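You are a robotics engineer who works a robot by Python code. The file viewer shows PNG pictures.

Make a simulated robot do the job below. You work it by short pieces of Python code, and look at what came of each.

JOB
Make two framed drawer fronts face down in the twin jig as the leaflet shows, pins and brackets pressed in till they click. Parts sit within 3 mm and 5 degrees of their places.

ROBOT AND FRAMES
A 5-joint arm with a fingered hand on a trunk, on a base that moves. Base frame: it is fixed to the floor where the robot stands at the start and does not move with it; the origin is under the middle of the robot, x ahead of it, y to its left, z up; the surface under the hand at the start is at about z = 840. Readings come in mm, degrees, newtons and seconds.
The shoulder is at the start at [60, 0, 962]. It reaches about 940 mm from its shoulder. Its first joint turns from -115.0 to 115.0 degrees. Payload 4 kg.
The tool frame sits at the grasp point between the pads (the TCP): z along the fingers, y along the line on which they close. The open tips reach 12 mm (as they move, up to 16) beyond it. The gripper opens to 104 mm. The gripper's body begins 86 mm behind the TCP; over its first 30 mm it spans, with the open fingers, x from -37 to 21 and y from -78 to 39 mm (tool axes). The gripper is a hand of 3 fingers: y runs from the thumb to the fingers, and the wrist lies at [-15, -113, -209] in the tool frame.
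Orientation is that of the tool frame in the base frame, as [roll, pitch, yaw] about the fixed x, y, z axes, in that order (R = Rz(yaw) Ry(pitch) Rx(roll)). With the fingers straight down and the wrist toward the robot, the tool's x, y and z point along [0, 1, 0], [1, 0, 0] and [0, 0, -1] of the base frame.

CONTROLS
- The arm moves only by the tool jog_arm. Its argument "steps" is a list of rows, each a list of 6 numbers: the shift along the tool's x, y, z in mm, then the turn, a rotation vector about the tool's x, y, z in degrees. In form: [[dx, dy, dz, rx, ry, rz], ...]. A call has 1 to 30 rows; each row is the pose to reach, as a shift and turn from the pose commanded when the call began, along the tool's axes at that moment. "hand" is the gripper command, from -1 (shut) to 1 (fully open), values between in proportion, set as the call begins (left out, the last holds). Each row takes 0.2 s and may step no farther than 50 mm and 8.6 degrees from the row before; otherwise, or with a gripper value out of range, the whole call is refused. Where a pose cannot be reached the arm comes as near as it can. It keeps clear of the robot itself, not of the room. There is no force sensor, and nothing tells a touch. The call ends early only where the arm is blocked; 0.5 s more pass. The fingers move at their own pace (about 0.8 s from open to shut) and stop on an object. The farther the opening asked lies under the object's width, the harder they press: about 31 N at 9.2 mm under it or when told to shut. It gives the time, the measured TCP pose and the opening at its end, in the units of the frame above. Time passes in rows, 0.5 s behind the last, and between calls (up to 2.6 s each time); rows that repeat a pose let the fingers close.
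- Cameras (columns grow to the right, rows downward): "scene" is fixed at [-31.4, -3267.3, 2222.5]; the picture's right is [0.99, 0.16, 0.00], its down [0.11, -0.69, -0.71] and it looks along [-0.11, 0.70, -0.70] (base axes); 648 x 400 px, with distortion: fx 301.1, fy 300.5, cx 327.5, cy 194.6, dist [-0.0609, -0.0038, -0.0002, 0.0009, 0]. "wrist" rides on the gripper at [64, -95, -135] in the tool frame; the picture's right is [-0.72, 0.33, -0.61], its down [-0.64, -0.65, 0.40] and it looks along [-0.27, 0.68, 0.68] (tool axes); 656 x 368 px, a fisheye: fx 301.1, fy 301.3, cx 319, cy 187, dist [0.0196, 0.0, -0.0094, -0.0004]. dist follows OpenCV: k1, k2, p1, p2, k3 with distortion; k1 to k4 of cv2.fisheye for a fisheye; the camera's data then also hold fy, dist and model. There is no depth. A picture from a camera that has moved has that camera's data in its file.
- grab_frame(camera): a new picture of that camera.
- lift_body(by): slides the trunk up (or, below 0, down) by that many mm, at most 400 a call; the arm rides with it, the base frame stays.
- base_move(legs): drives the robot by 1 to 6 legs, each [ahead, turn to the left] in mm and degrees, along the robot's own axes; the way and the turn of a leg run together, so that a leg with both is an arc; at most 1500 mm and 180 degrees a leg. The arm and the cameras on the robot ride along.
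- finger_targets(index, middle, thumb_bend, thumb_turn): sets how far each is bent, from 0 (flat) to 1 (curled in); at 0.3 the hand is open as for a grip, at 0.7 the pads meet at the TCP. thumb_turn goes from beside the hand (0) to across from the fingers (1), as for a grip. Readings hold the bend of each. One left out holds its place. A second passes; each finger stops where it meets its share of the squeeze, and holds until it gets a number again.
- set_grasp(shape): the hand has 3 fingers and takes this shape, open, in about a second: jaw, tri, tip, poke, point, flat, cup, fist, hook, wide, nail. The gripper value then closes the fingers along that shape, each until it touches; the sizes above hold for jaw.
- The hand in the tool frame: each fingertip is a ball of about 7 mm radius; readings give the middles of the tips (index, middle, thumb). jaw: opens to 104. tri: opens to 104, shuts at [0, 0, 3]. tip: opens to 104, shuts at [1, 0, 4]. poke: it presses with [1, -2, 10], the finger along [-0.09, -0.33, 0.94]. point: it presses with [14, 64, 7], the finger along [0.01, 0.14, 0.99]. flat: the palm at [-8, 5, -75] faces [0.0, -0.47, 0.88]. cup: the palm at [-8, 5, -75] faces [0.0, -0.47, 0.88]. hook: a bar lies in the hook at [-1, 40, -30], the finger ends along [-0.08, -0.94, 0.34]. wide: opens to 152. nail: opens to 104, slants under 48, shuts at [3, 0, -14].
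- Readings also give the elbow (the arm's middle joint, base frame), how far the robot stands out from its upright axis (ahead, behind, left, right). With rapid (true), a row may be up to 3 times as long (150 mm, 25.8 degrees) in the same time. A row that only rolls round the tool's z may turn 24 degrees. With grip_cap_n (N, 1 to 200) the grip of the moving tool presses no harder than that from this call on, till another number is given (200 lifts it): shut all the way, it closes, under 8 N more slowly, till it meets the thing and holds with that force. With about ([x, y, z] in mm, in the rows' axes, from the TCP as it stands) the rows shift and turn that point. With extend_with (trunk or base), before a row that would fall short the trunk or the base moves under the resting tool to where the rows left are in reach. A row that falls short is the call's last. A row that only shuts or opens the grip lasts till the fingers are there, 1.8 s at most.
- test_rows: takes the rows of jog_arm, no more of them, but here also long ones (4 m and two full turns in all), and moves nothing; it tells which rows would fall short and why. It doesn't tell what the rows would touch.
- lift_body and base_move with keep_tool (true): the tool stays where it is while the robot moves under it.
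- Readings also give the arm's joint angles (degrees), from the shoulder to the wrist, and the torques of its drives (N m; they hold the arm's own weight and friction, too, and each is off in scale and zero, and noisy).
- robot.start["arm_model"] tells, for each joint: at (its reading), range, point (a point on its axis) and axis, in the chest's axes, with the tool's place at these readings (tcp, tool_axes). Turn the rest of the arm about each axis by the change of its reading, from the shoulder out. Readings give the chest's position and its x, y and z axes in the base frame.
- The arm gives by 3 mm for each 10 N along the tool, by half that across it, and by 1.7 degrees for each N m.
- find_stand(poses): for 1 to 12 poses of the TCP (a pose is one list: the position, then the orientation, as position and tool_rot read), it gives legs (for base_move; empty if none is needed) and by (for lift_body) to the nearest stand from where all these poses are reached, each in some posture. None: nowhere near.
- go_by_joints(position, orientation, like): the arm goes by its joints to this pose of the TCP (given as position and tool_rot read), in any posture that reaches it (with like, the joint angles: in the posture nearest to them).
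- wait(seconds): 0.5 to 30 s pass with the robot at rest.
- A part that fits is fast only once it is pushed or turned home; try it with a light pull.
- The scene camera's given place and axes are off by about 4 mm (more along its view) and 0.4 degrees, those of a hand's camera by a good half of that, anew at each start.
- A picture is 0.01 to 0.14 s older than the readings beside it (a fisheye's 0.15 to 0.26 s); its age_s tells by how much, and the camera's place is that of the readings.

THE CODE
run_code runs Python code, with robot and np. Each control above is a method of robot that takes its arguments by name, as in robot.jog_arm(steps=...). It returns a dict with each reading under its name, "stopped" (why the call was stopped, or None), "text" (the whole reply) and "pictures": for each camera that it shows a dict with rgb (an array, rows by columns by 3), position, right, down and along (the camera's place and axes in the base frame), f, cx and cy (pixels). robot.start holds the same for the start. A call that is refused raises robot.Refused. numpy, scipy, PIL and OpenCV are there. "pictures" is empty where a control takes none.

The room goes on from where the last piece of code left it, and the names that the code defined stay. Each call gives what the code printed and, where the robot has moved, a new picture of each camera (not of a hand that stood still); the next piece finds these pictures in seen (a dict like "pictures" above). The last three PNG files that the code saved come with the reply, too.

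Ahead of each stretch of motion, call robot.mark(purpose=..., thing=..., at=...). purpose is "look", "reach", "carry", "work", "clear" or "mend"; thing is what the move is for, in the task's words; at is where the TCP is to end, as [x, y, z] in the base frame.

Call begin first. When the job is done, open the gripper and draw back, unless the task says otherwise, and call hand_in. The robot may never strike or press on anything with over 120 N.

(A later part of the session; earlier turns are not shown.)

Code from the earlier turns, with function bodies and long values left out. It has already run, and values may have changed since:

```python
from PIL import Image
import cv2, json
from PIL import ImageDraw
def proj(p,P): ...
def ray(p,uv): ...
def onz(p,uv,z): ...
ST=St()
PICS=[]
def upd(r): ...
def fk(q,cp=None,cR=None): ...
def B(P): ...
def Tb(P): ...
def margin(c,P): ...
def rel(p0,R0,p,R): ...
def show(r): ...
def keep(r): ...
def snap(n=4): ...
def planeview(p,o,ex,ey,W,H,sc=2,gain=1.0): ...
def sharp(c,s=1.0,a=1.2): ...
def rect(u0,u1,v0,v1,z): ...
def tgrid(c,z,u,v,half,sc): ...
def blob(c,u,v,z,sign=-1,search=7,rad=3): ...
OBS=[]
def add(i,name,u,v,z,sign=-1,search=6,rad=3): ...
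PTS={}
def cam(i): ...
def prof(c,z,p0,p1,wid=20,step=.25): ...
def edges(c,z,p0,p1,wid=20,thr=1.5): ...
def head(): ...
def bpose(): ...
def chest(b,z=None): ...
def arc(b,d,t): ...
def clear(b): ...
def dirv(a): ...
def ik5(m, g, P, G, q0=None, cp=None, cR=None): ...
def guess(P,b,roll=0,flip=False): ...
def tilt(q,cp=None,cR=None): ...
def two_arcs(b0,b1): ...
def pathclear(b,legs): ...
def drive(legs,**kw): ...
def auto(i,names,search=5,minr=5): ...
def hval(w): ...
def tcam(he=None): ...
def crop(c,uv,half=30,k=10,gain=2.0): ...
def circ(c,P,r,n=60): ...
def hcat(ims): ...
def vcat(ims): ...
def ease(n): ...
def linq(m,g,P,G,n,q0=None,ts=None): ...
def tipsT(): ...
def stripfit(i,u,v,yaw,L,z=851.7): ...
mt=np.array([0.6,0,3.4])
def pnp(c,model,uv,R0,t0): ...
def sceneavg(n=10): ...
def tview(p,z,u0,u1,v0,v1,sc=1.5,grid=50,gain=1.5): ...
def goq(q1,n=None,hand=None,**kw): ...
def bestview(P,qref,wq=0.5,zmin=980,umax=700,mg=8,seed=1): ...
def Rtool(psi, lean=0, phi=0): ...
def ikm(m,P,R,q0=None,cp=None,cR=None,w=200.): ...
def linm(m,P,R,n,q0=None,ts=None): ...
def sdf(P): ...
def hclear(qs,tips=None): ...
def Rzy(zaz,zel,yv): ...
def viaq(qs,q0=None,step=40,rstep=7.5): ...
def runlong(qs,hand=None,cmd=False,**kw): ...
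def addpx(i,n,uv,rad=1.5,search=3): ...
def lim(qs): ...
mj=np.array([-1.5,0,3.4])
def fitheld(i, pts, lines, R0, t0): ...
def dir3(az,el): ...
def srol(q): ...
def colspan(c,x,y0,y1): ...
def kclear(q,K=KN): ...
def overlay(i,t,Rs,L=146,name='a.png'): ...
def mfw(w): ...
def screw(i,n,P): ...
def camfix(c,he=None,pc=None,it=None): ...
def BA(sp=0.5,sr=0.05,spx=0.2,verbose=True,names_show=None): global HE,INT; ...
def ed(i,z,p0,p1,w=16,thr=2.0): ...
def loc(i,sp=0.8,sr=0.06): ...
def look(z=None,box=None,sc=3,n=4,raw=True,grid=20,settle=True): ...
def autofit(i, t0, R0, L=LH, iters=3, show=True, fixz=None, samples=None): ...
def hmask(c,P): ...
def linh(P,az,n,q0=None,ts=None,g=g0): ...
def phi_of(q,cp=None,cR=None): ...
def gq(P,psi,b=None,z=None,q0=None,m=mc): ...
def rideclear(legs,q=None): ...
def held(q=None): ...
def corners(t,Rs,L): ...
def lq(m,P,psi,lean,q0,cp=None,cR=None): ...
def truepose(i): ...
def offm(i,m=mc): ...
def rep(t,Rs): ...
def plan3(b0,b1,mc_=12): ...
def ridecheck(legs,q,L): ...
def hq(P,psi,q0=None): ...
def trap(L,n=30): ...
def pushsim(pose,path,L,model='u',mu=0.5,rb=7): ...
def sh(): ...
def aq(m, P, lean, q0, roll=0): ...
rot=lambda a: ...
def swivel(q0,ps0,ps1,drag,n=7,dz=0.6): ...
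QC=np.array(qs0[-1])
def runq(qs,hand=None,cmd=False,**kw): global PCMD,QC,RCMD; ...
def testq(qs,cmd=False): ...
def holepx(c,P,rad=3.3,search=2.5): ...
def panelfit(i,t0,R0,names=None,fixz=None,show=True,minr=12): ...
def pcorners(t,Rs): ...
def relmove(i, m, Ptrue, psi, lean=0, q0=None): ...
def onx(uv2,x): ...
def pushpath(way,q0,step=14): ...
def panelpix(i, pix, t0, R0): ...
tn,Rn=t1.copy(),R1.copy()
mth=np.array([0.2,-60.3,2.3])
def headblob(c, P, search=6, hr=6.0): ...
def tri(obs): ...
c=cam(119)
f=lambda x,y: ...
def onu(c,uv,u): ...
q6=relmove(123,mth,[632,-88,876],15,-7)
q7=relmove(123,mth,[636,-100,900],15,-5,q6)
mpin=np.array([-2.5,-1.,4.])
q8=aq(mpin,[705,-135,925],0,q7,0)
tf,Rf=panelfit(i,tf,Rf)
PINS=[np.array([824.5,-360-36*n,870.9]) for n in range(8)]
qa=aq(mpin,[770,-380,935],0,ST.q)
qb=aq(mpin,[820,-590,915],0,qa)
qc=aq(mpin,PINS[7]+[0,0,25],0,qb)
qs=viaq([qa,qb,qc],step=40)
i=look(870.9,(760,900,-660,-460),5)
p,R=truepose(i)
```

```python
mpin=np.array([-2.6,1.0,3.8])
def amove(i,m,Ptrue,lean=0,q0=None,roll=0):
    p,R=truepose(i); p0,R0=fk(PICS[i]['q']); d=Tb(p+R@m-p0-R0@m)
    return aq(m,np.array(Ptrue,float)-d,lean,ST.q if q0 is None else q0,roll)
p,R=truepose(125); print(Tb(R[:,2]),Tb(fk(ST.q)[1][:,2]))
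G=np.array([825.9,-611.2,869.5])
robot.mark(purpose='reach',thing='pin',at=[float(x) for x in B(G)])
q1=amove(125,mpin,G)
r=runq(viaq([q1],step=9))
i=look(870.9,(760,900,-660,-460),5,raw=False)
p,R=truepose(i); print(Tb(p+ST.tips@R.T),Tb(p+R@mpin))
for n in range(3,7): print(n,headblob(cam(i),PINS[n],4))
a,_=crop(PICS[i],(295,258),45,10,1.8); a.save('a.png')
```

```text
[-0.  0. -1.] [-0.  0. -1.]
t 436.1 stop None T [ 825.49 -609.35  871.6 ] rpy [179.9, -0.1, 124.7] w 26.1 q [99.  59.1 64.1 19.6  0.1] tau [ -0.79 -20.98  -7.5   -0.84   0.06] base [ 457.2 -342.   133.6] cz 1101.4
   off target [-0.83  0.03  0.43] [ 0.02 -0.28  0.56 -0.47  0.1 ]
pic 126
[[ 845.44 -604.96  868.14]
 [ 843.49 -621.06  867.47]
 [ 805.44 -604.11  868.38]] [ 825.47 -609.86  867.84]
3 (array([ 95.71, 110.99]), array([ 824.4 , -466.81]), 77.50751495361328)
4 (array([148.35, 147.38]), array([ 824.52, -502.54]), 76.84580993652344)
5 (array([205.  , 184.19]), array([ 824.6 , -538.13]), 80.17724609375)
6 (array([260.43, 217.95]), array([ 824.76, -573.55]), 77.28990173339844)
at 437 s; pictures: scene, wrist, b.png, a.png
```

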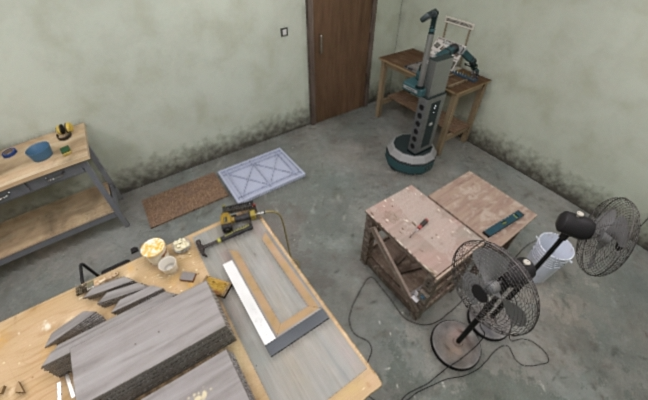

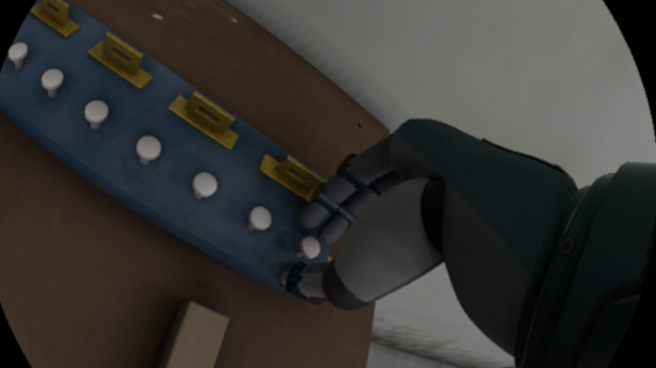

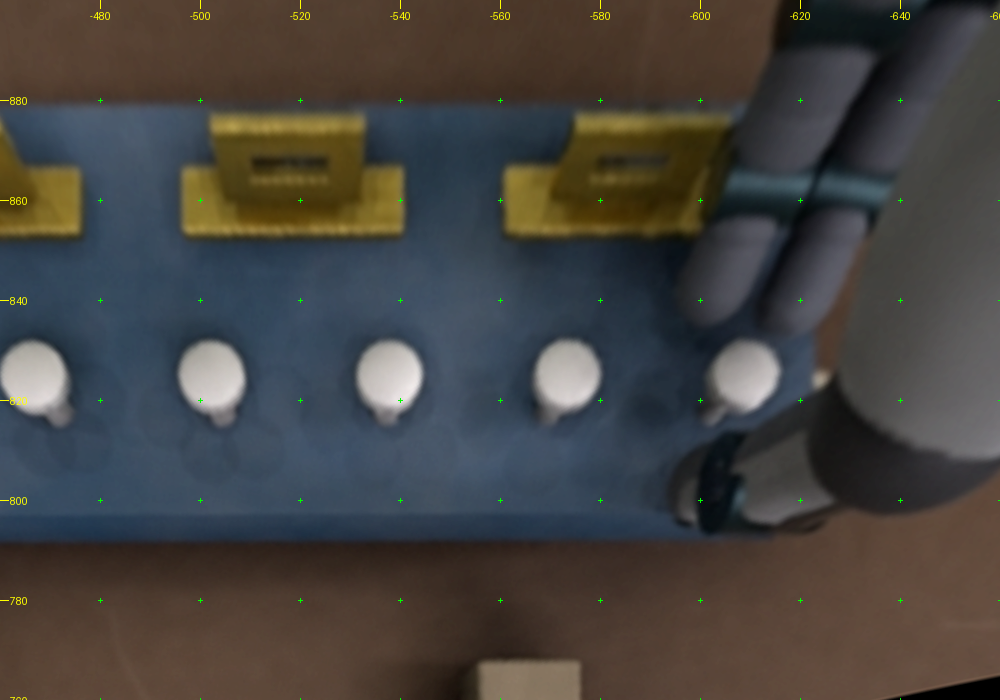

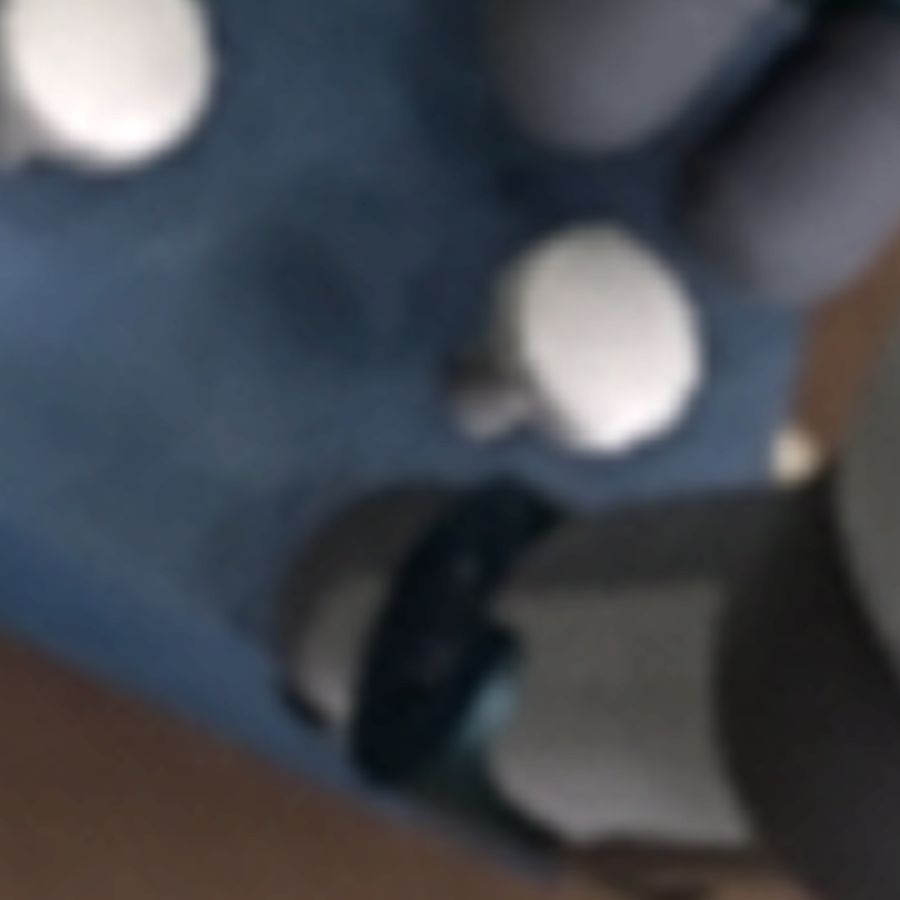

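```python
for n in range(8): PTS['pin%d'%n]=B(PINS[n])
LEFT=list(range(8))
def rackloc(i,ns=None):
    for it in range(2):
        c=cam(i); OBS[:]=[o for o in OBS if not(o[0]==i)]
        for n in (LEFT if ns is None else ns):
            b=headblob(c,PINS[n],4,6.5)
            if b is not None and b[2]>55 and margin(c,B(PINS[n])[None])[0]>0: OBS.append((i,'pin%d'%n,b[0],None))
        loc(i,2,.15)
def intool(i,P):
    p,R=truepose(i); return R.T@(B(P)-p)
for k in (125,126):
    rackloc(k,[2,3,4,5,6]); print(intool(k,PINS[7]), headblob(cam(k),PINS[7],3,6.5)); p,R=truepose(k); p0,R0=fk(PICS[k]['q']); print(Tb(p-p0))
```

```text
loc [-0.26 -1.32 -0.27 -0.    0.03 -0.12] res 0.15 5
loc [-0.26 -1.32 -0.26 -0.    0.03 -0.13] res 0.16 5
[-1.11 -0.02 29.77] (array([283.61, 256.68]), array([ 825.14, -611.79]), 58.92921447753906)
[-1.66 -1.9   1.56]
loc [ 0.3  -1.94  1.68 -0.01 -0.01 -0.17] res 0.14 5
loc [ 0.29 -1.93  1.66 -0.01 -0.01 -0.17] res 0.14 5
[-2.79  1.44  2.41] (array([310.89, 247.13]), array([ 824.51, -612.17]), 68.87145233154297)
[-1.57 -2.84  1.53]
at 437 s; pictures: none, as the robot has not moved
```

```python
r=runq([QC],hand=-1,cmd=True,grip_cap_n=8)
i=look(None,raw=False)
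print(ST.tips,ST.w)
a,_=crop(PICS[i],(295,258),45,10,1.8); a.save('a.png')
```

```text
t 438.7 stop None T [ 824.56 -608.88  872.7 ] rpy [179.9, -0.1, 124.7] w 5.3 q [99.  59.2 63.9 19.8  0.1] tau [ -0.22 -19.87  -6.84  -0.81   0.04] base [ 457.2 -342.   133.6] cz 1101.4
   off target [-0.92  0.15  0.34] [ 0.02 -0.18  0.36 -0.27  0.1 ]
pic 127
[[  5.7   7.8   3.6]
 [-10.8   8.    4. ]
 [  0.7 -11.3   2.3]] 6.1
at 439 s; pictures: scene, wrist, a.png
```

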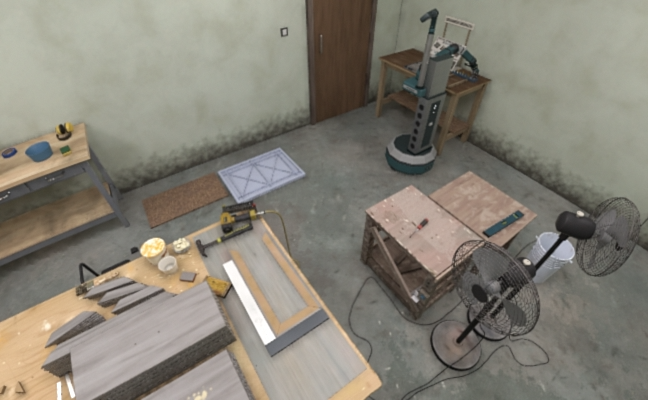

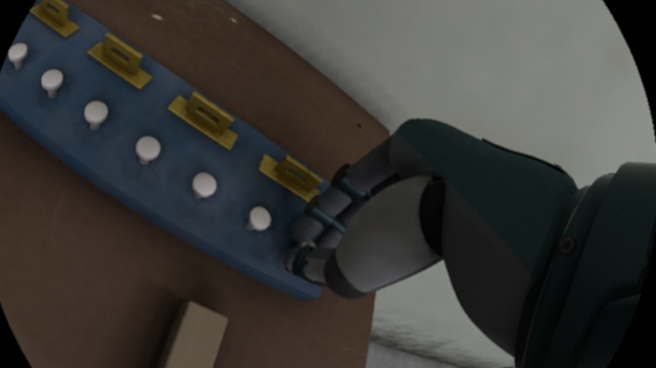

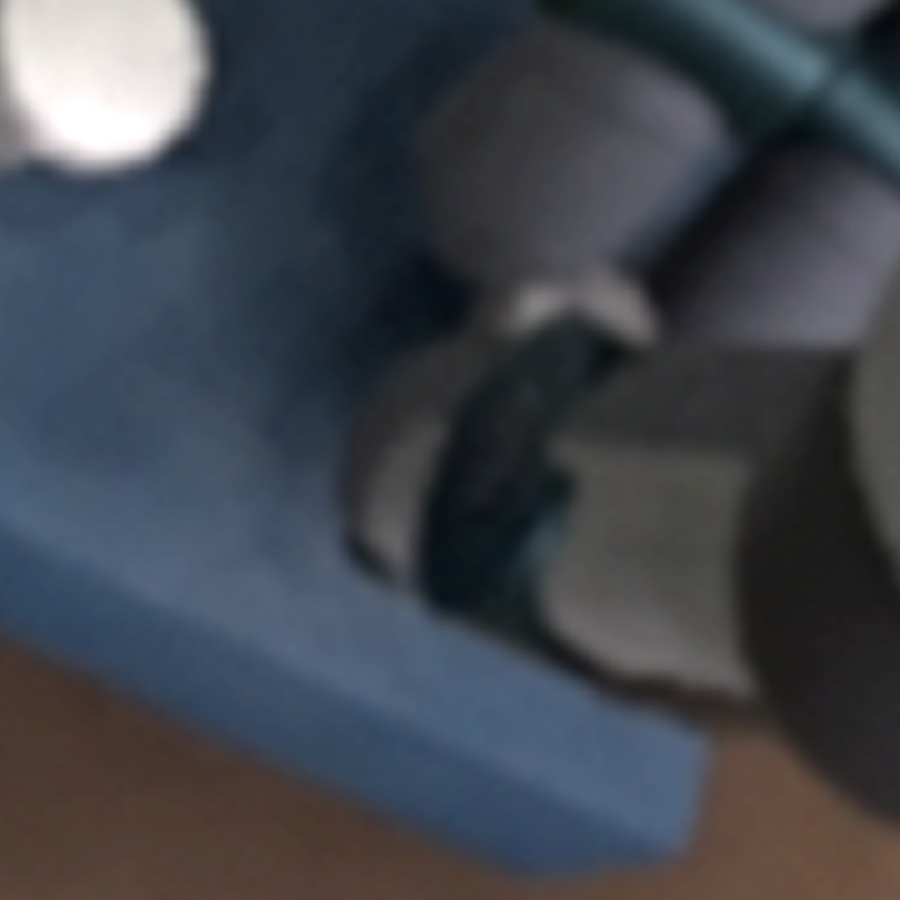

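```python
robot.mark(purpose='carry',thing='pin',at=[float(x) for x in B([824.5,-612,905])])
p,R=fk(QC); Pc=Tb(p+R@mpin)
q1=aq(mpin,Pc+[0,0,34],0,QC)
qs=[aq(mpin,Pc+[0,0,z],0,QC) for z in (3,9,16,23,30,34)]
r=runq(qs,cmd=True)
i=look(None,raw=False,n=6)
print(ST.tips,ST.w)
a,_=crop(PICS[i],(285,250),35,13,2.2); a.save('a.png')
```

```text
t 440.9 stop None T [ 824.12 -608.18  906.8 ] rpy [179.9, -0.1, 124.7] w 0.0 q [99.  55.9 64.3 22.7  0.1] tau [ -0.44 -20.89  -8.01  -0.76   0.03] base [ 457.2 -342.   133.6] cz 1101.4
   off target [-1.19 -0.03 -0.21] [ 0.02 -0.35  0.71 -0.46  0.1 ]
pic 128
[[  5.7   4.1   4.1]
 [-11.1   1.4   2.5]
 [ -0.4  -5.3   3. ]] 0.0
at 442 s; pictures: scene, wrist, a.png
```

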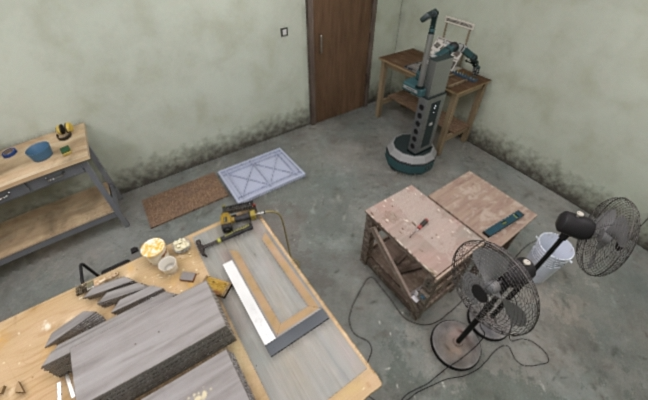

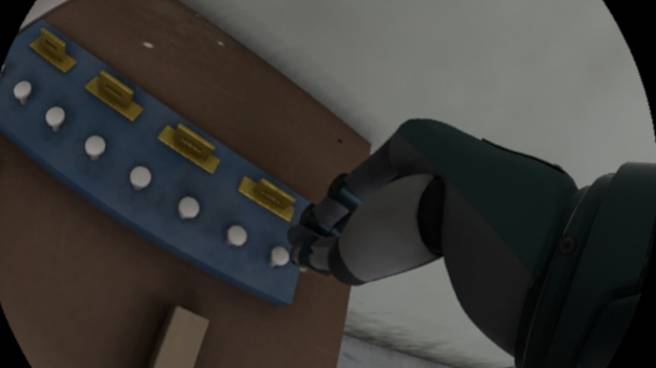

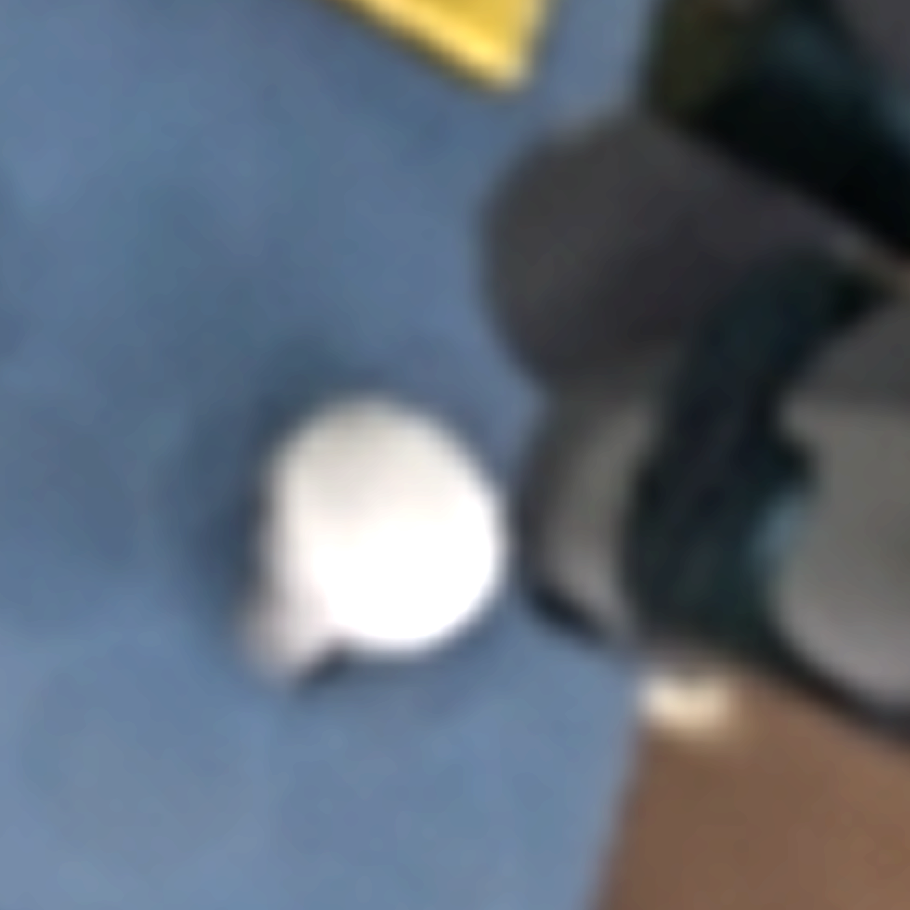

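```python
for k in (127,128):
    rackloc(k,[1,2,3,4,5,6]); print(intool(k,PINS[7])); p,R=truepose(k); p0,R0=fk(PICS[k]['q']); print(Tb(p-p0))
print(headblob(cam(128),PINS[7],4,6.5))
def drawpin(k,P,axis=(0,0,1),ht=4,L=12,half=20,kk=16,gain=1.8,hr=6.5,sr=2.5,ctr=None):
    c=cam(k); uv=proj(c,B(np.array(P)-[0,0,4])) if ctr is None else ctr; im,fm=crop(c,uv,half,kk,gain); d=ImageDraw.Draw(im)
    a=np.array(axis,float); a/=np.linalg.norm(a); e1=np.cross([0,1,0],a); e1/=np.linalg.norm(e1); e2=np.cross(a,e1)
    th=np.linspace(0,2*np.pi,25)
    for rr,h,col in((hr,0,'red'),(hr,ht,'yellow'),(sr,L,'lime')):
        X=np.array(P)-a*h+rr*(np.outer(np.cos(th),e1)+np.outer(np.sin(th),e2))
        for x in fm(proj(c,B(X))): d.ellipse([x[0]-1.5,x[1]-1.5,x[0]+1.5,x[1]+1.5],fill=col)
    return im
from PIL import ImageDraw
ims=[drawpin(126,PINS[7],half=16,kk=14),drawpin(127,PINS[7],half=16,kk=14),drawpin(128,PINS[7],half=16,kk=14),drawpin(119,PINS[7]+[0,0,0],half=16,kk=14),drawpin(126,PINS[2],half=16,kk=14),drawpin(126,PINS[5],half=16,kk=14)]
im=Image.new('RGB',(448*3,448*2))
for j,x in enumerate(ims): im.paste(x,(448*(j%3),448*(j//3)))
im.save('a.png')
```

```text
loc [-0.72 -1.24 -0.42  0.05  0.08 -0.16] res 0.11 5
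loc [-0.72 -1.25 -0.42  0.05  0.08 -0.16] res 0.11 5
[-2.67  1.44  2.94]
[-1.46 -1.63  2.26]
loc [-0.74 -1.22  1.74  0.06  0.08 -0.16] res 0.08 6
loc [-0.74 -1.21  1.73  0.06  0.08 -0.17] res 0.08 6
[-3.38  1.79 37.08]
[-0.96 -1.11  2.48]
(array([280.02, 255.95]), array([ 826.59, -610.01]), 65.17047882080078)
at 442 s; pictures: a.png
```

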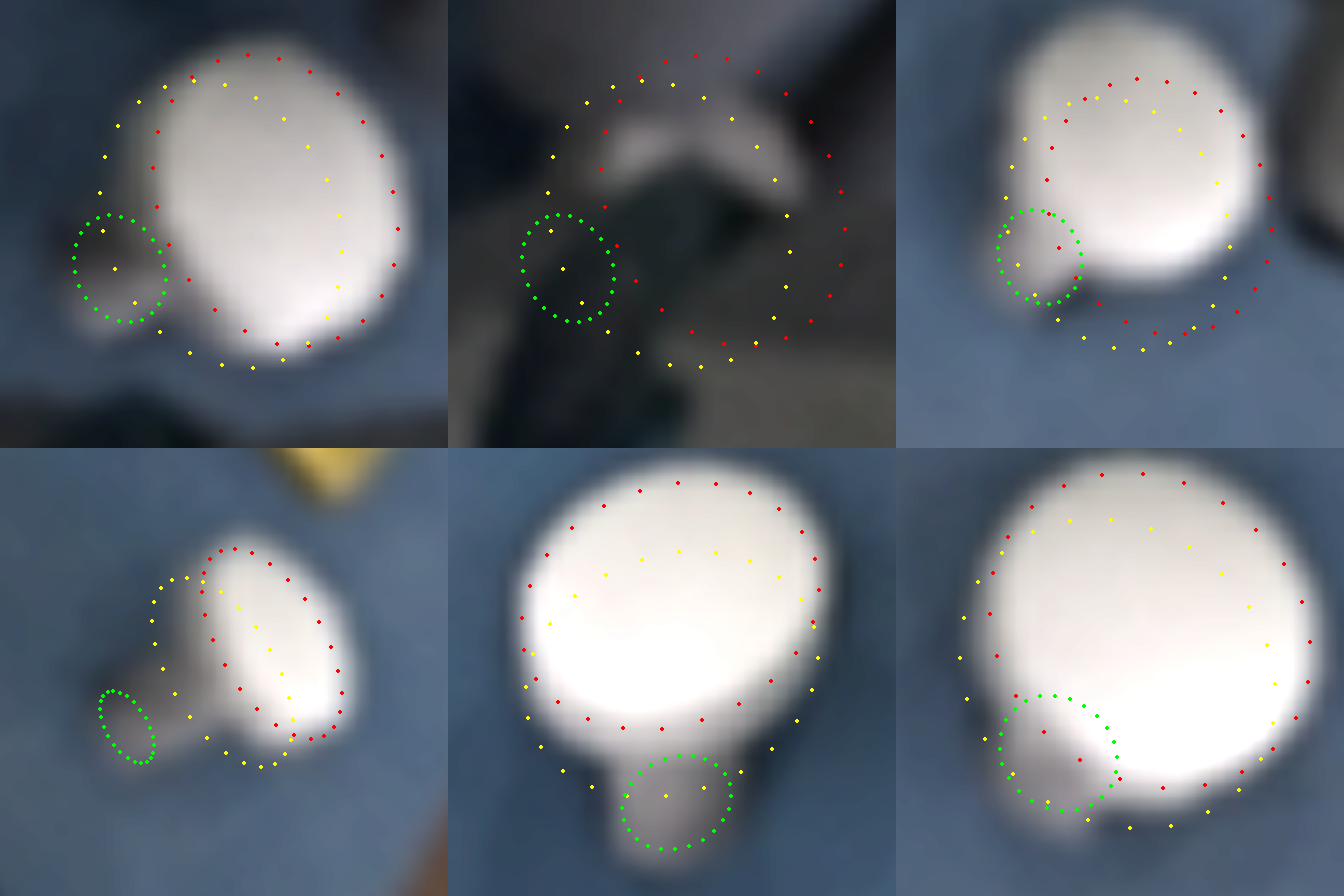

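```python
robot.mark(purpose='mend',thing='pin',at=[float(x) for x in B([825,-610.5,880])])
r=upd(robot.set_grasp(shape='tip'))
mpin=np.array([0.8,-0.8,3.2]); LEAN=-2.5
q1=amove(128,mpin,[825.3,-610.3,880],LEAN)
r=runq([ST.q]*2+viaq([q1],step=8),hand=hval(24),grip_cap_n=200)
i=look(870.9,(760,900,-660,-460),5,raw=False)
rackloc(i,[1,2,3,4,5,6])
print(ST.tips); p,R=truepose(i); print(Tb(p+ST.tips@R.T),Tb(p+R@mpin)); print(headblob(cam(i),PINS[7],4,6.5))
drawpin(i,PINS[7],ht=2.3,L=13,sr=2.75,half=35,kk=13).save('a.png')
```

```text
t 446.8 stop None T [ 827.85 -611.08  882.2 ] rpy [177.4, 0.2, 124.7] w 23.5 q [99.1 57.6 66.3 16.5 -0.2] tau [ -0.66 -20.96  -7.65  -0.83   0.09] base [ 457.2 -342.   133.6] cz 1101.4
   off target [0.59 0.65 0.09] [-0.07  0.03 -0.06 -0.06 -0.2 ]
pic 129
loc [-0.46 -1.81  0.61  0.03  0.05 -0.16] res 0.12 5
loc [-0.46 -1.81  0.6   0.03  0.05 -0.16] res 0.12 5
[[ -0.2  18.8   3.6]
 [ -9.1  -4.9 -47.3]
 [ -0.2 -20.1   2.7]]
[[ 844.53 -614.5   879.84]
 [ 817.41 -618.98  929.6 ]
 [ 806.16 -608.1   878.95]] [ 825.37 -610.29  879.34]
(array([296.36, 249.04]), array([ 826.58, -610.22]), 55.65913009643555)
at 447 s; pictures: scene, wrist, b.png, a.png
```

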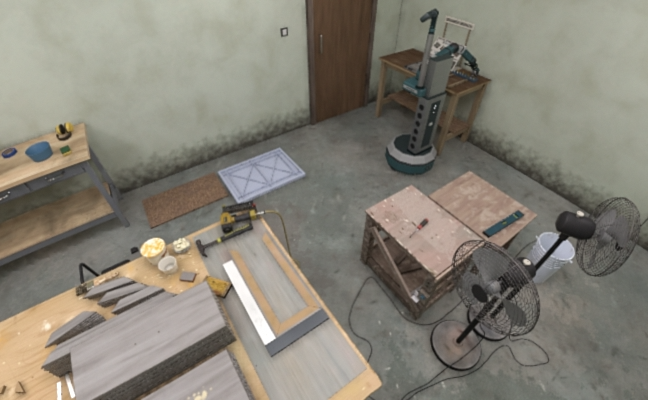

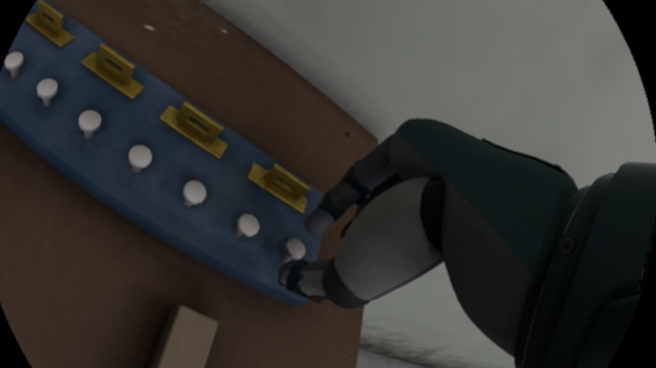

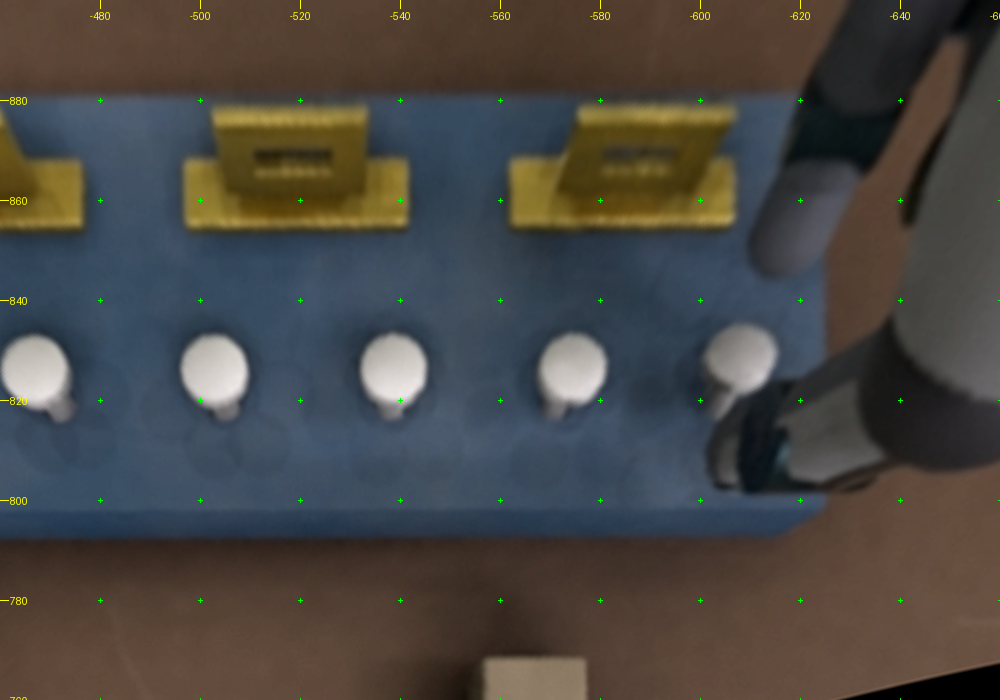

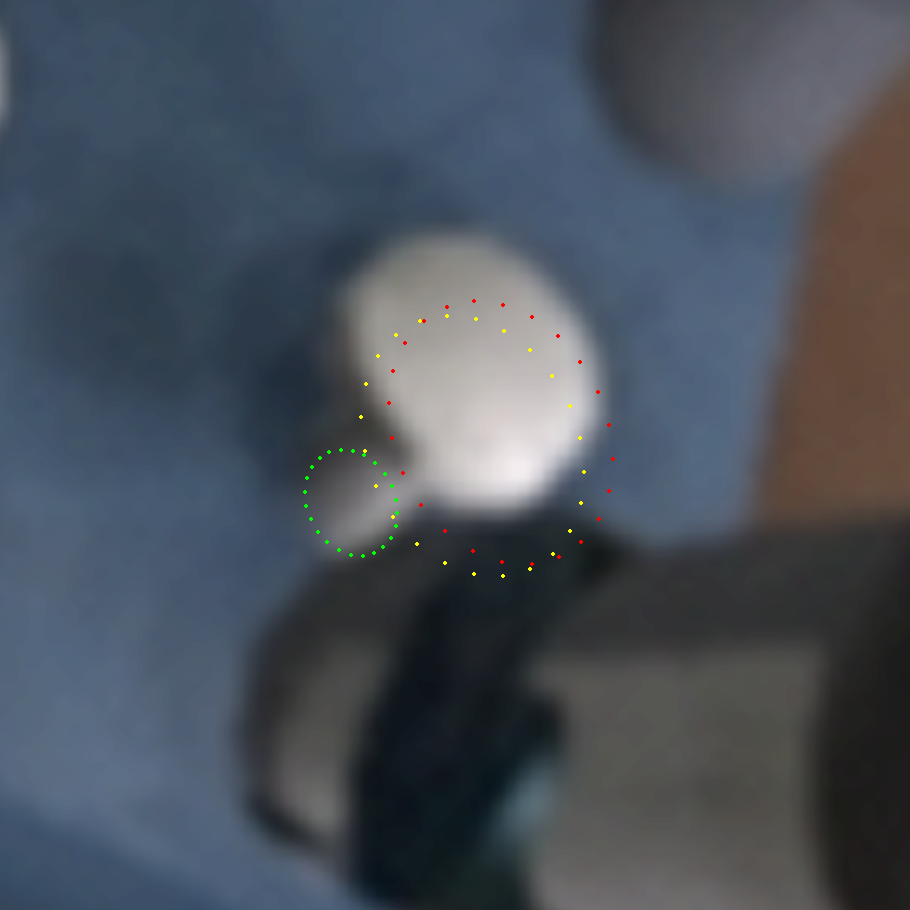

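```python
mpin=np.array([0.4,-1.0,3.2])
robot.mark(purpose='reach',thing='pin',at=[float(x) for x in B([826,-610.2,870])])
q1=amove(129,mpin,[826.2,-610.2,867.2],LEAN)
r=runq(viaq([q1],step=6))
i=look(None,raw=False)
rackloc(i,[1,2,3,4,5,6])
print(ST.tips); p,R=truepose(i); print(Tb(p+ST.tips@R.T),Tb(p+R@mpin)); print(headblob(cam(i),PINS[7],4,6.5))
drawpin(i,PINS[7],ht=2.3,L=13,sr=2.75,half=35,kk=13).save('a.png')
```

```text
t 448.7 stop None T [ 827.49 -610.31  870.2 ] rpy [177.4, 0.2, 124.8] w 23.7 q [99.  58.9 65.8 15.7 -0.1] tau [ -0.4  -20.45  -7.23  -0.84   0.01] base [ 457.2 -342.   133.6] cz 1101.4
   off target [-0.54  0.76  0.76] [-0.06 -0.22  0.33 -0.19 -0.1 ]
pic 130
loc [-1.63 -0.69 -0.05  0.05  0.07 -0.15] res 0.13 5
loc [-1.63 -0.69 -0.05  0.05  0.07 -0.15] res 0.13 5
[[ -0.2  18.8   3.6]
 [ -9.1  -4.9 -47.3]
 [ -0.2 -20.1   2.7]]
[[ 845.35 -613.73  868.21]
 [ 818.27 -618.22  918.  ]
 [ 806.97 -607.36  867.35]] [ 825.92 -609.9   867.72]
(array([308.64, 244.82]), array([ 826.87, -610.31]), 49.426910400390625)
at 449 s; pictures: scene, wrist, a.png
```

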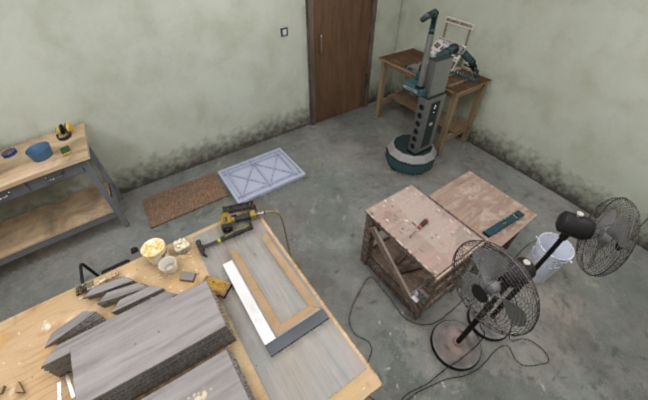

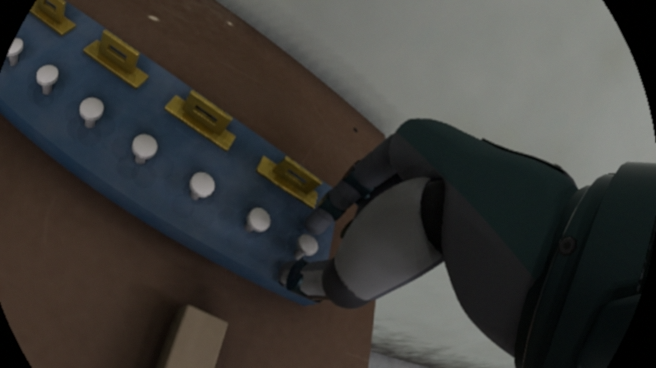

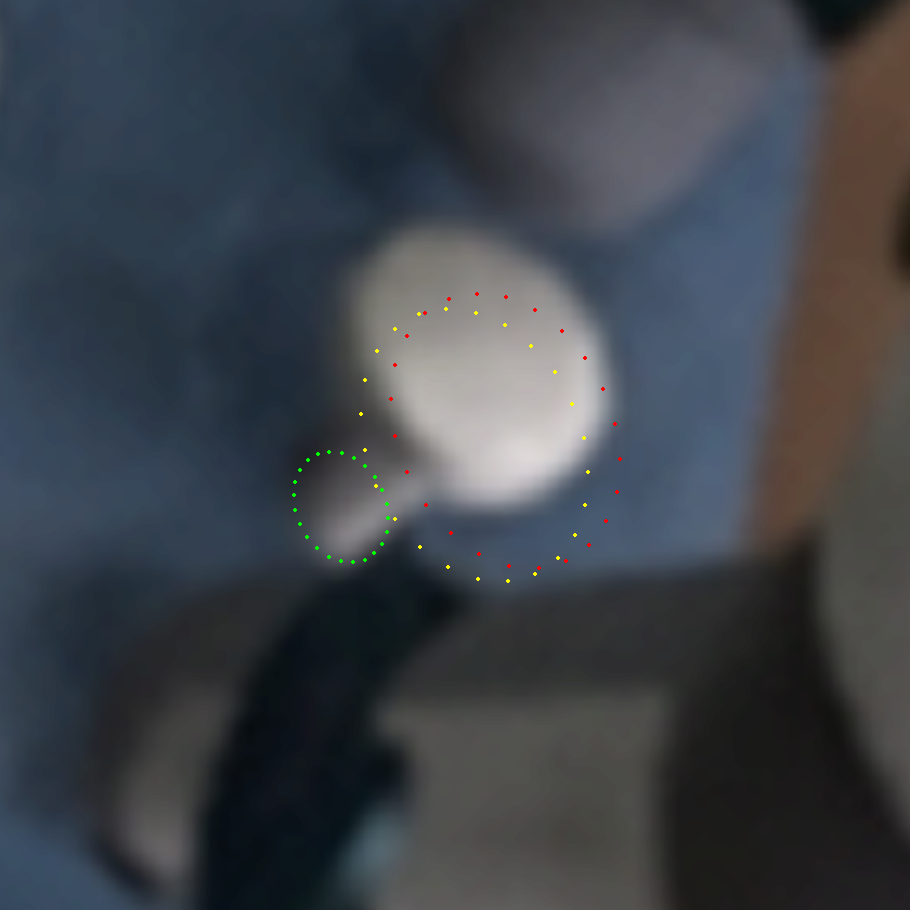

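```python
p,R=fk(QC); Pc=Tb(p+R@mpin)
q1=aq(mpin,Pc+[0.3,-0.3,-0.6],LEAN,QC)
r=runq([q1,q1,q1,q1],hand=-1,cmd=True,grip_cap_n=6)
i=look(None,raw=False)
rackloc(i,[1,2,3,4,5,6])
print(ST.tips,ST.w); p,R=truepose(i); print(Tb(p+ST.tips@R.T),Tb(p+R@mpin))
drawpin(i,PINS[7],ht=2.3,L=13,sr=2.75,half=35,kk=13,gain=2.5).save('a.png')
```

```text
t 451.3 stop None T [ 828.84 -610.64  868.7 ] rpy [177.4, 0.2, 124.7] w 10.4 q [99.1 59.2 65.5 15.8 -0.2] tau [ -0.44 -21.06  -7.33  -0.85   0.06] base [ 457.2 -342.   133.6] cz 1101.4
   off target [-0.62 -0.28 -0.53] [ 0.02 -0.04  0.17 -0.11 -0.2 ]
pic 131
loc [-0.88 -2.13  0.03  0.05  0.08 -0.1 ] res 0.13 5
loc [-0.89 -2.12  0.04  0.04  0.08 -0.1 ] res 0.13 5
[[  1.1   9.9   3.8]
 [ -9.2  -3.6 -57.6]
 [ -0.1 -13.2   1.5]] 10.6
[[ 837.83 -611.68  866.96]
 [ 820.07 -619.1   927.69]
 [ 814.76 -609.05  868.21]] [ 826.94 -610.58  867.06]
at 452 s; pictures: scene, wrist, a.png
```

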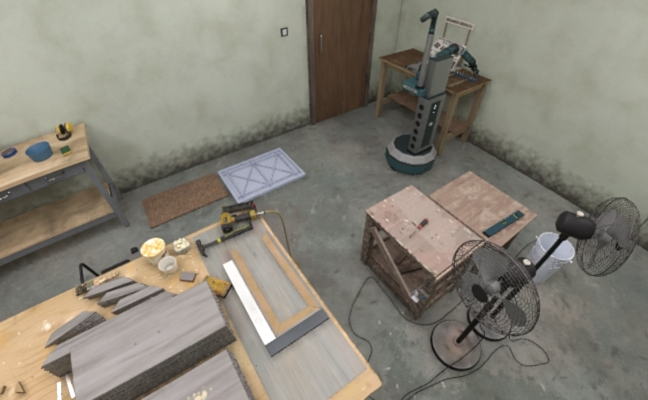

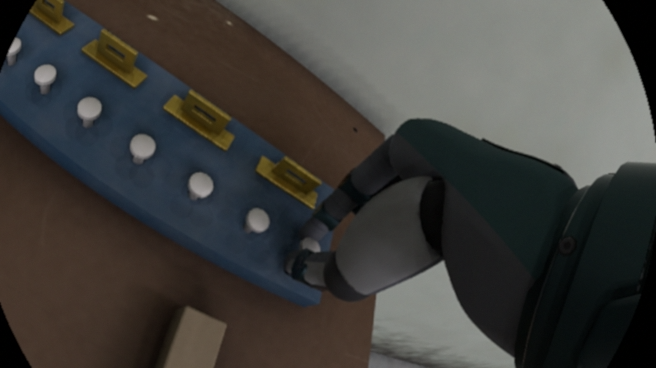

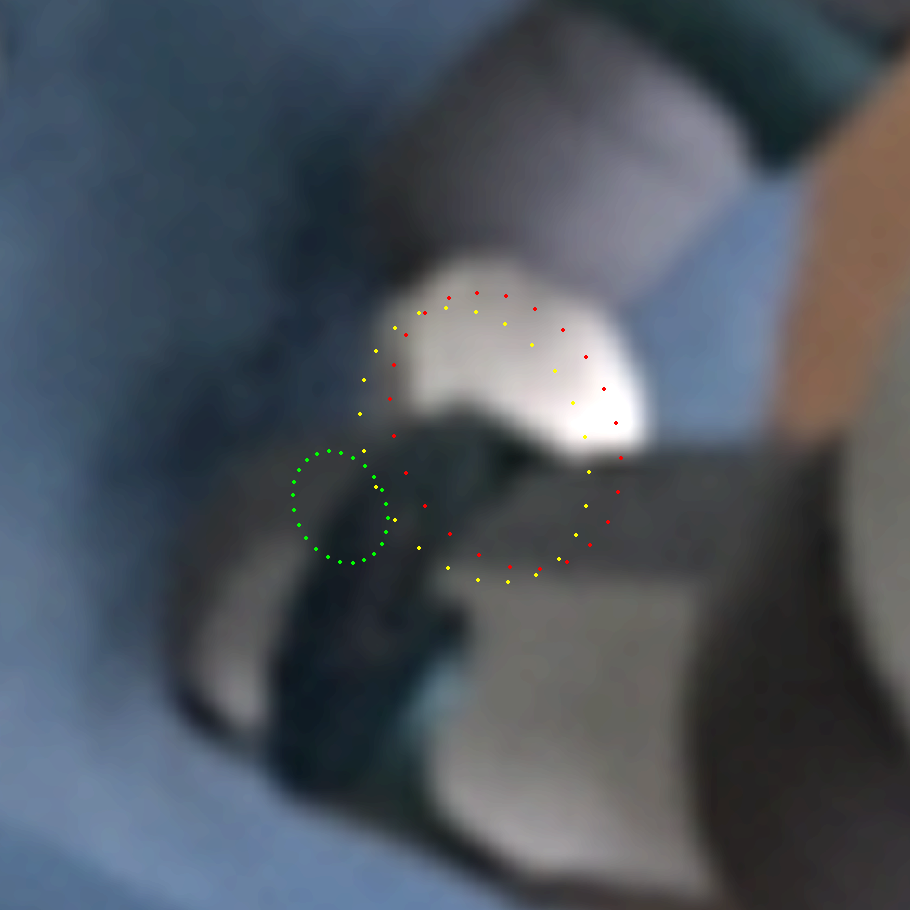

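```python
robot.mark(purpose='carry',thing='pin',at=[float(x) for x in B([824.5,-612,905])])
p,R=fk(QC); Pc=Tb(p+R@mpin)
qs=[aq(mpin,Pc+[-1.5,-.6,z],LEAN,QC) for z in (0.5,3,7,12,18,25,31,34)]
r=runq(qs,cmd=True)
i=look(None,raw=False,n=6)
rackloc(i,[1,2,3,4,5,6])
print(ST.tips,ST.w); p,R=truepose(i); print(Tb(p+ST.tips@R.T),Tb(p+R@mpin))
a,_=crop(PICS[i],(290,250),35,13,2.5); a.save('a.png')
```

```text
t 454.3 stop None T [ 827.93 -611.57  903.1 ] rpy [177.4, 0.3, 124.7] w 10.1 q [99.2 55.6 66.3 18.5 -0.3] tau [ -0.65 -20.43  -8.    -0.89   0.08] base [ 457.2 -342.   133.6] cz 1101.4
   off target [-0.39 -0.88  0.4 ] [ 0.05 -0.13  0.21 -0.16 -0.3 ]
pic 132
loc [-0.99 -2.    0.06 -0.03  0.01 -0.06] res 0.09 5
loc [-0.99 -2.    0.06 -0.03  0.01 -0.06] res 0.09 5
[[  1.3   8.4   3. ]
 [ -9.2  -3.6 -57.6]
 [  0.1 -11.8   2.7]] 10.1
[[ 834.38 -612.34  901.64]
 [ 818.08 -620.11  961.65]
 [ 814.27 -610.17  901.01]] [ 824.98 -611.67  901.01]
at 455 s; pictures: scene, wrist, a.png
```

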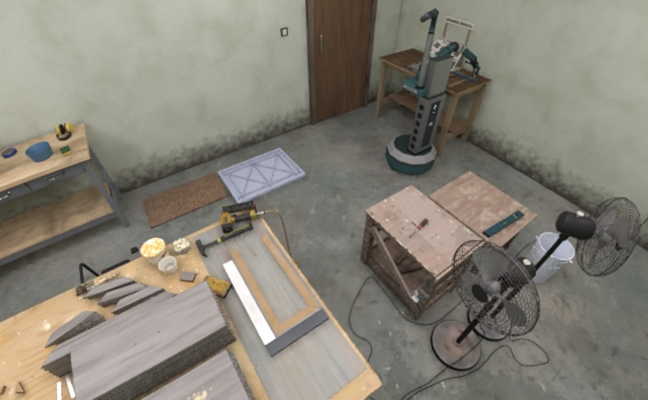

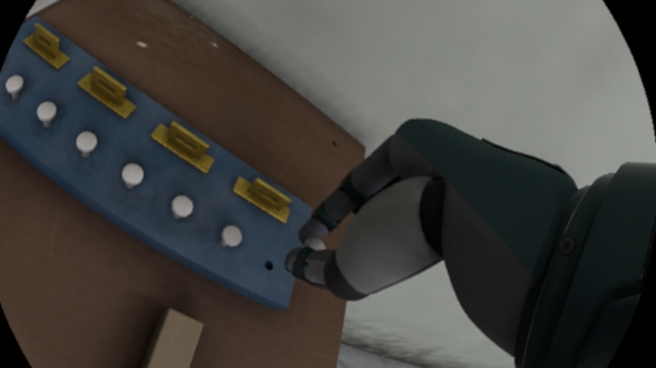

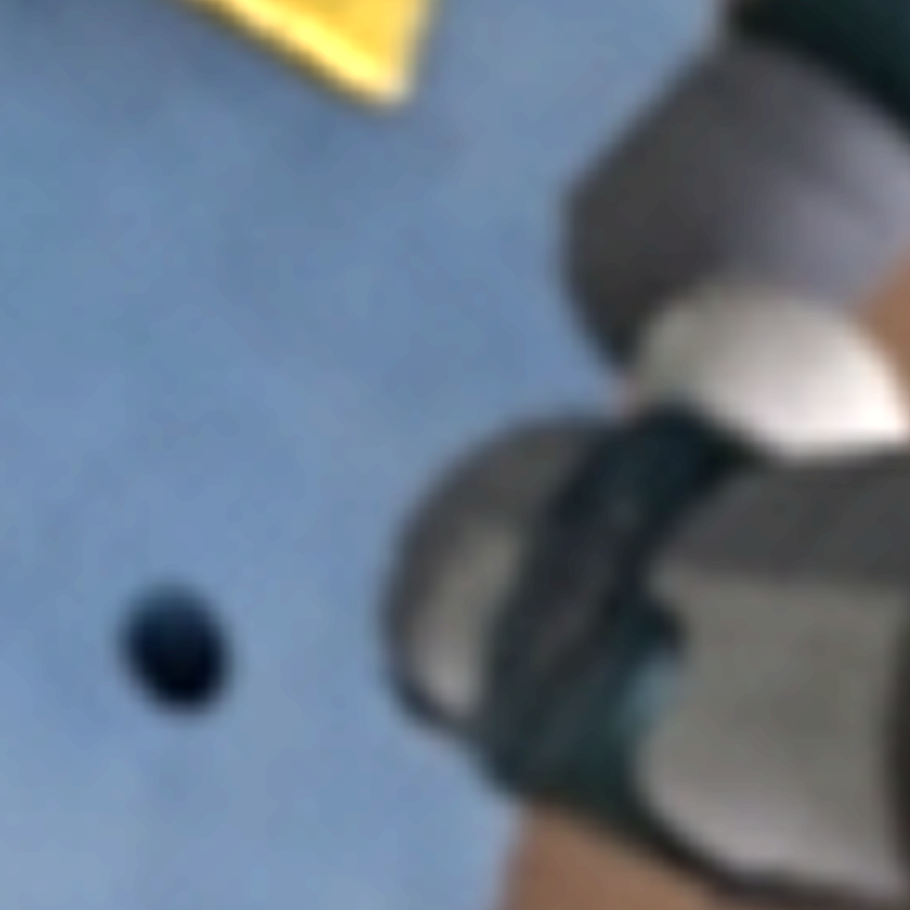

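```python
c=cam(132); 
for z in (857,858,859): print(z,blob(c,824.5,-612,z,-1,4,3))
ims=[crop(PICS[122],(364,38),16,14,1.3)[0],crop(PICS[123],(378,40),16,14,1.3)[0],crop(PICS[124],(384,50),16,14,1.3)[0]]
ims+=[crop(PICS[132],(268.5,265.5),16,14,2.5)[0],crop(PICS[124],(191,254),16,14,2.)[0],crop(PICS[124],(98,292),16,14,2.)[0]]
im=Image.new('RGB',(448*3,448*2))
for j,x in enumerate(ims): im.paste(x,(448*(j%3),448*(j//3)))
im.save('a.png')
# which stored pictures see that icon closest
Pi=onx if False else None
X,res=tri([(cam(122),np.array([364,38.])),(cam(124),np.array([384,50.]))]); print(Tb(X),res)
L=[]
for k in range(len(PICS)):
    try:
        c=cam(k); uv=proj(c,X)
        if margin(c,X[None])[0]>8: L.append((round(np.linalg.norm(X-c['position'])),k,uv.round(0).tolist()))
    except Exception as e: pass
print(sorted(L)[:10])
```

```text
857 (array([268.7 , 265.59]), array([ 825.17, -612.84]), np.float32(21.995852))
858 (array([268.7 , 265.59]), array([ 824.68, -612.38]), np.float32(21.993517))
859 (array([268.7 , 265.59]), array([ 824.18, -611.92]), np.float32(21.98418))
[904.    10.86 957.73] [np.float64(1.1), np.float64(1.1)]
[(256, 99, [121.0, 56.0]), (257, 100, [115.0, 43.0]), (279, 94, [598.0, 82.0]), (339, 123, [378.0, 39.0]), (356, 122, [364.0, 37.0]), (357, 124, [384.0, 51.0]), (361, 55, [407.0, 76.0]), (423, 1, [93.0, 150.0]), (423, 43, [379.0, 25.0]), (424, 2, [92.0, 151.0])]
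at 455 s; pictures: a.png
```

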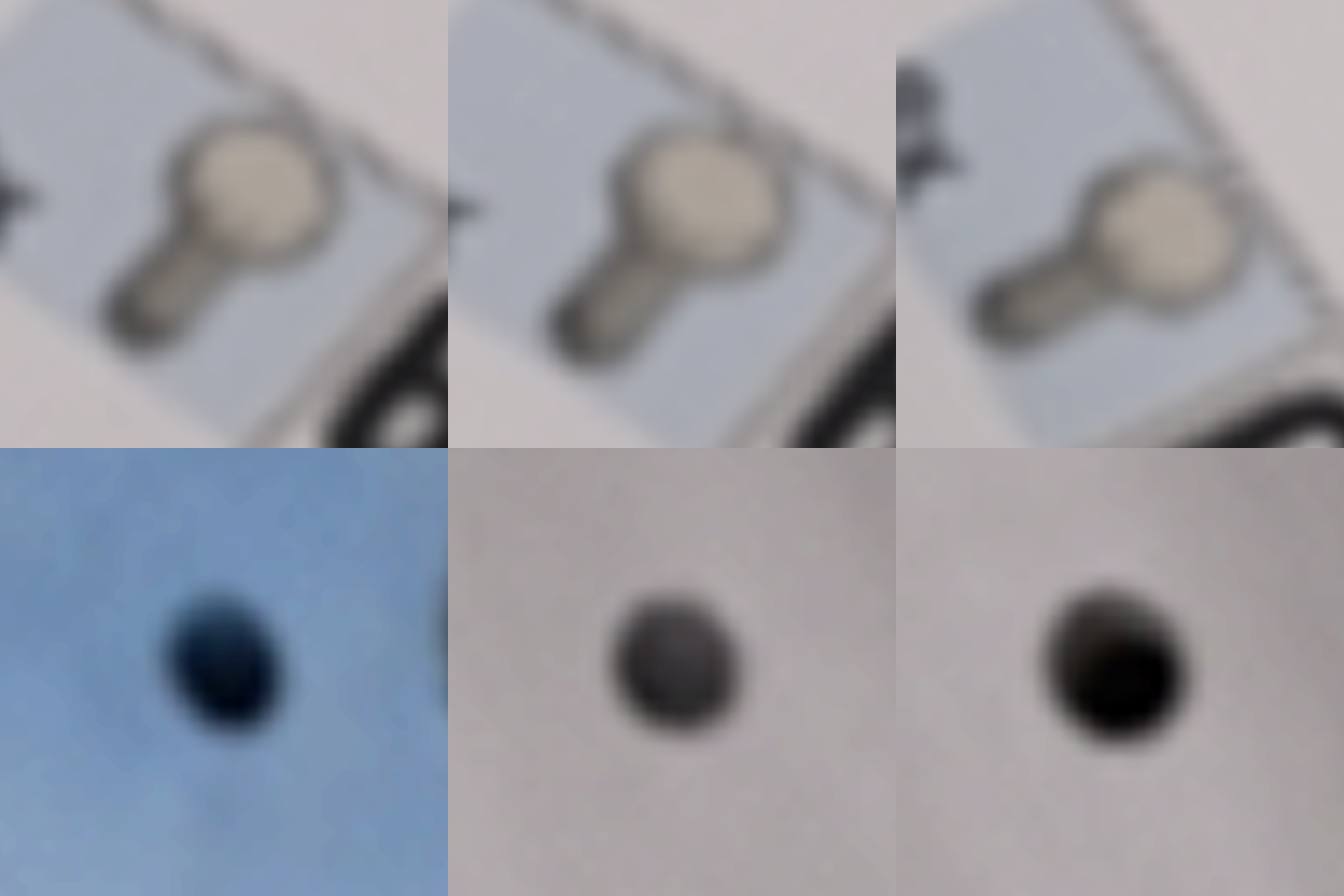

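```python
def planeview(k,X,e1,e2,half,sc,gain=1.4):
    c=cam(k); a=np.arange(-half*sc,half*sc)/sc; P=X+a[None,:,None]*e1+a[:,None,None]*e2
    uv=proj(c,P.reshape(-1,3)).reshape(len(a),len(a),2).astype(np.float32)
    return np.clip(cv2.remap(c['rgb'],uv[...,0],uv[...,1],cv2.INTER_CUBIC)*float(gain),0,255).astype(np.uint8)
e1=B([0,-1,0])-B([0,0,0]); e2=B([-.5,0,-.866])-B([0,0,0])
im=np.hstack([planeview(k,X,e1,e2,22,10) for k in(99,100,94)])
Xb,_=tri([(cam(122),np.array([433,94.])),(cam(124),np.array([420,112.]))]); Xb=onp=None
c=cam(123); d=ray(c,np.array([452.,98]))[0]; n=np.cross(e1,e2); o=np.array(c['position']); Xb=o+d*((X-o)@n)/(d@n)
L=[]
for k in range(len(PICS)):
    try:
        c=cam(k)
        if margin(c,Xb[None])[0]>8: L.append((round(np.linalg.norm(Xb-c['position'])),k))
    except Exception as e: pass
L.sort(); print(L[:6])
im2=np.hstack([planeview(k,Xb,e1,e2,22,10) for _,k in L[:3]])
Image.fromarray(np.vstack([im,im2])).save('a.png')
```

```text
[(246, 92), (263, 89), (263, 91), (264, 90), (294, 99), (294, 100)]
at 455 s; pictures: a.png
```

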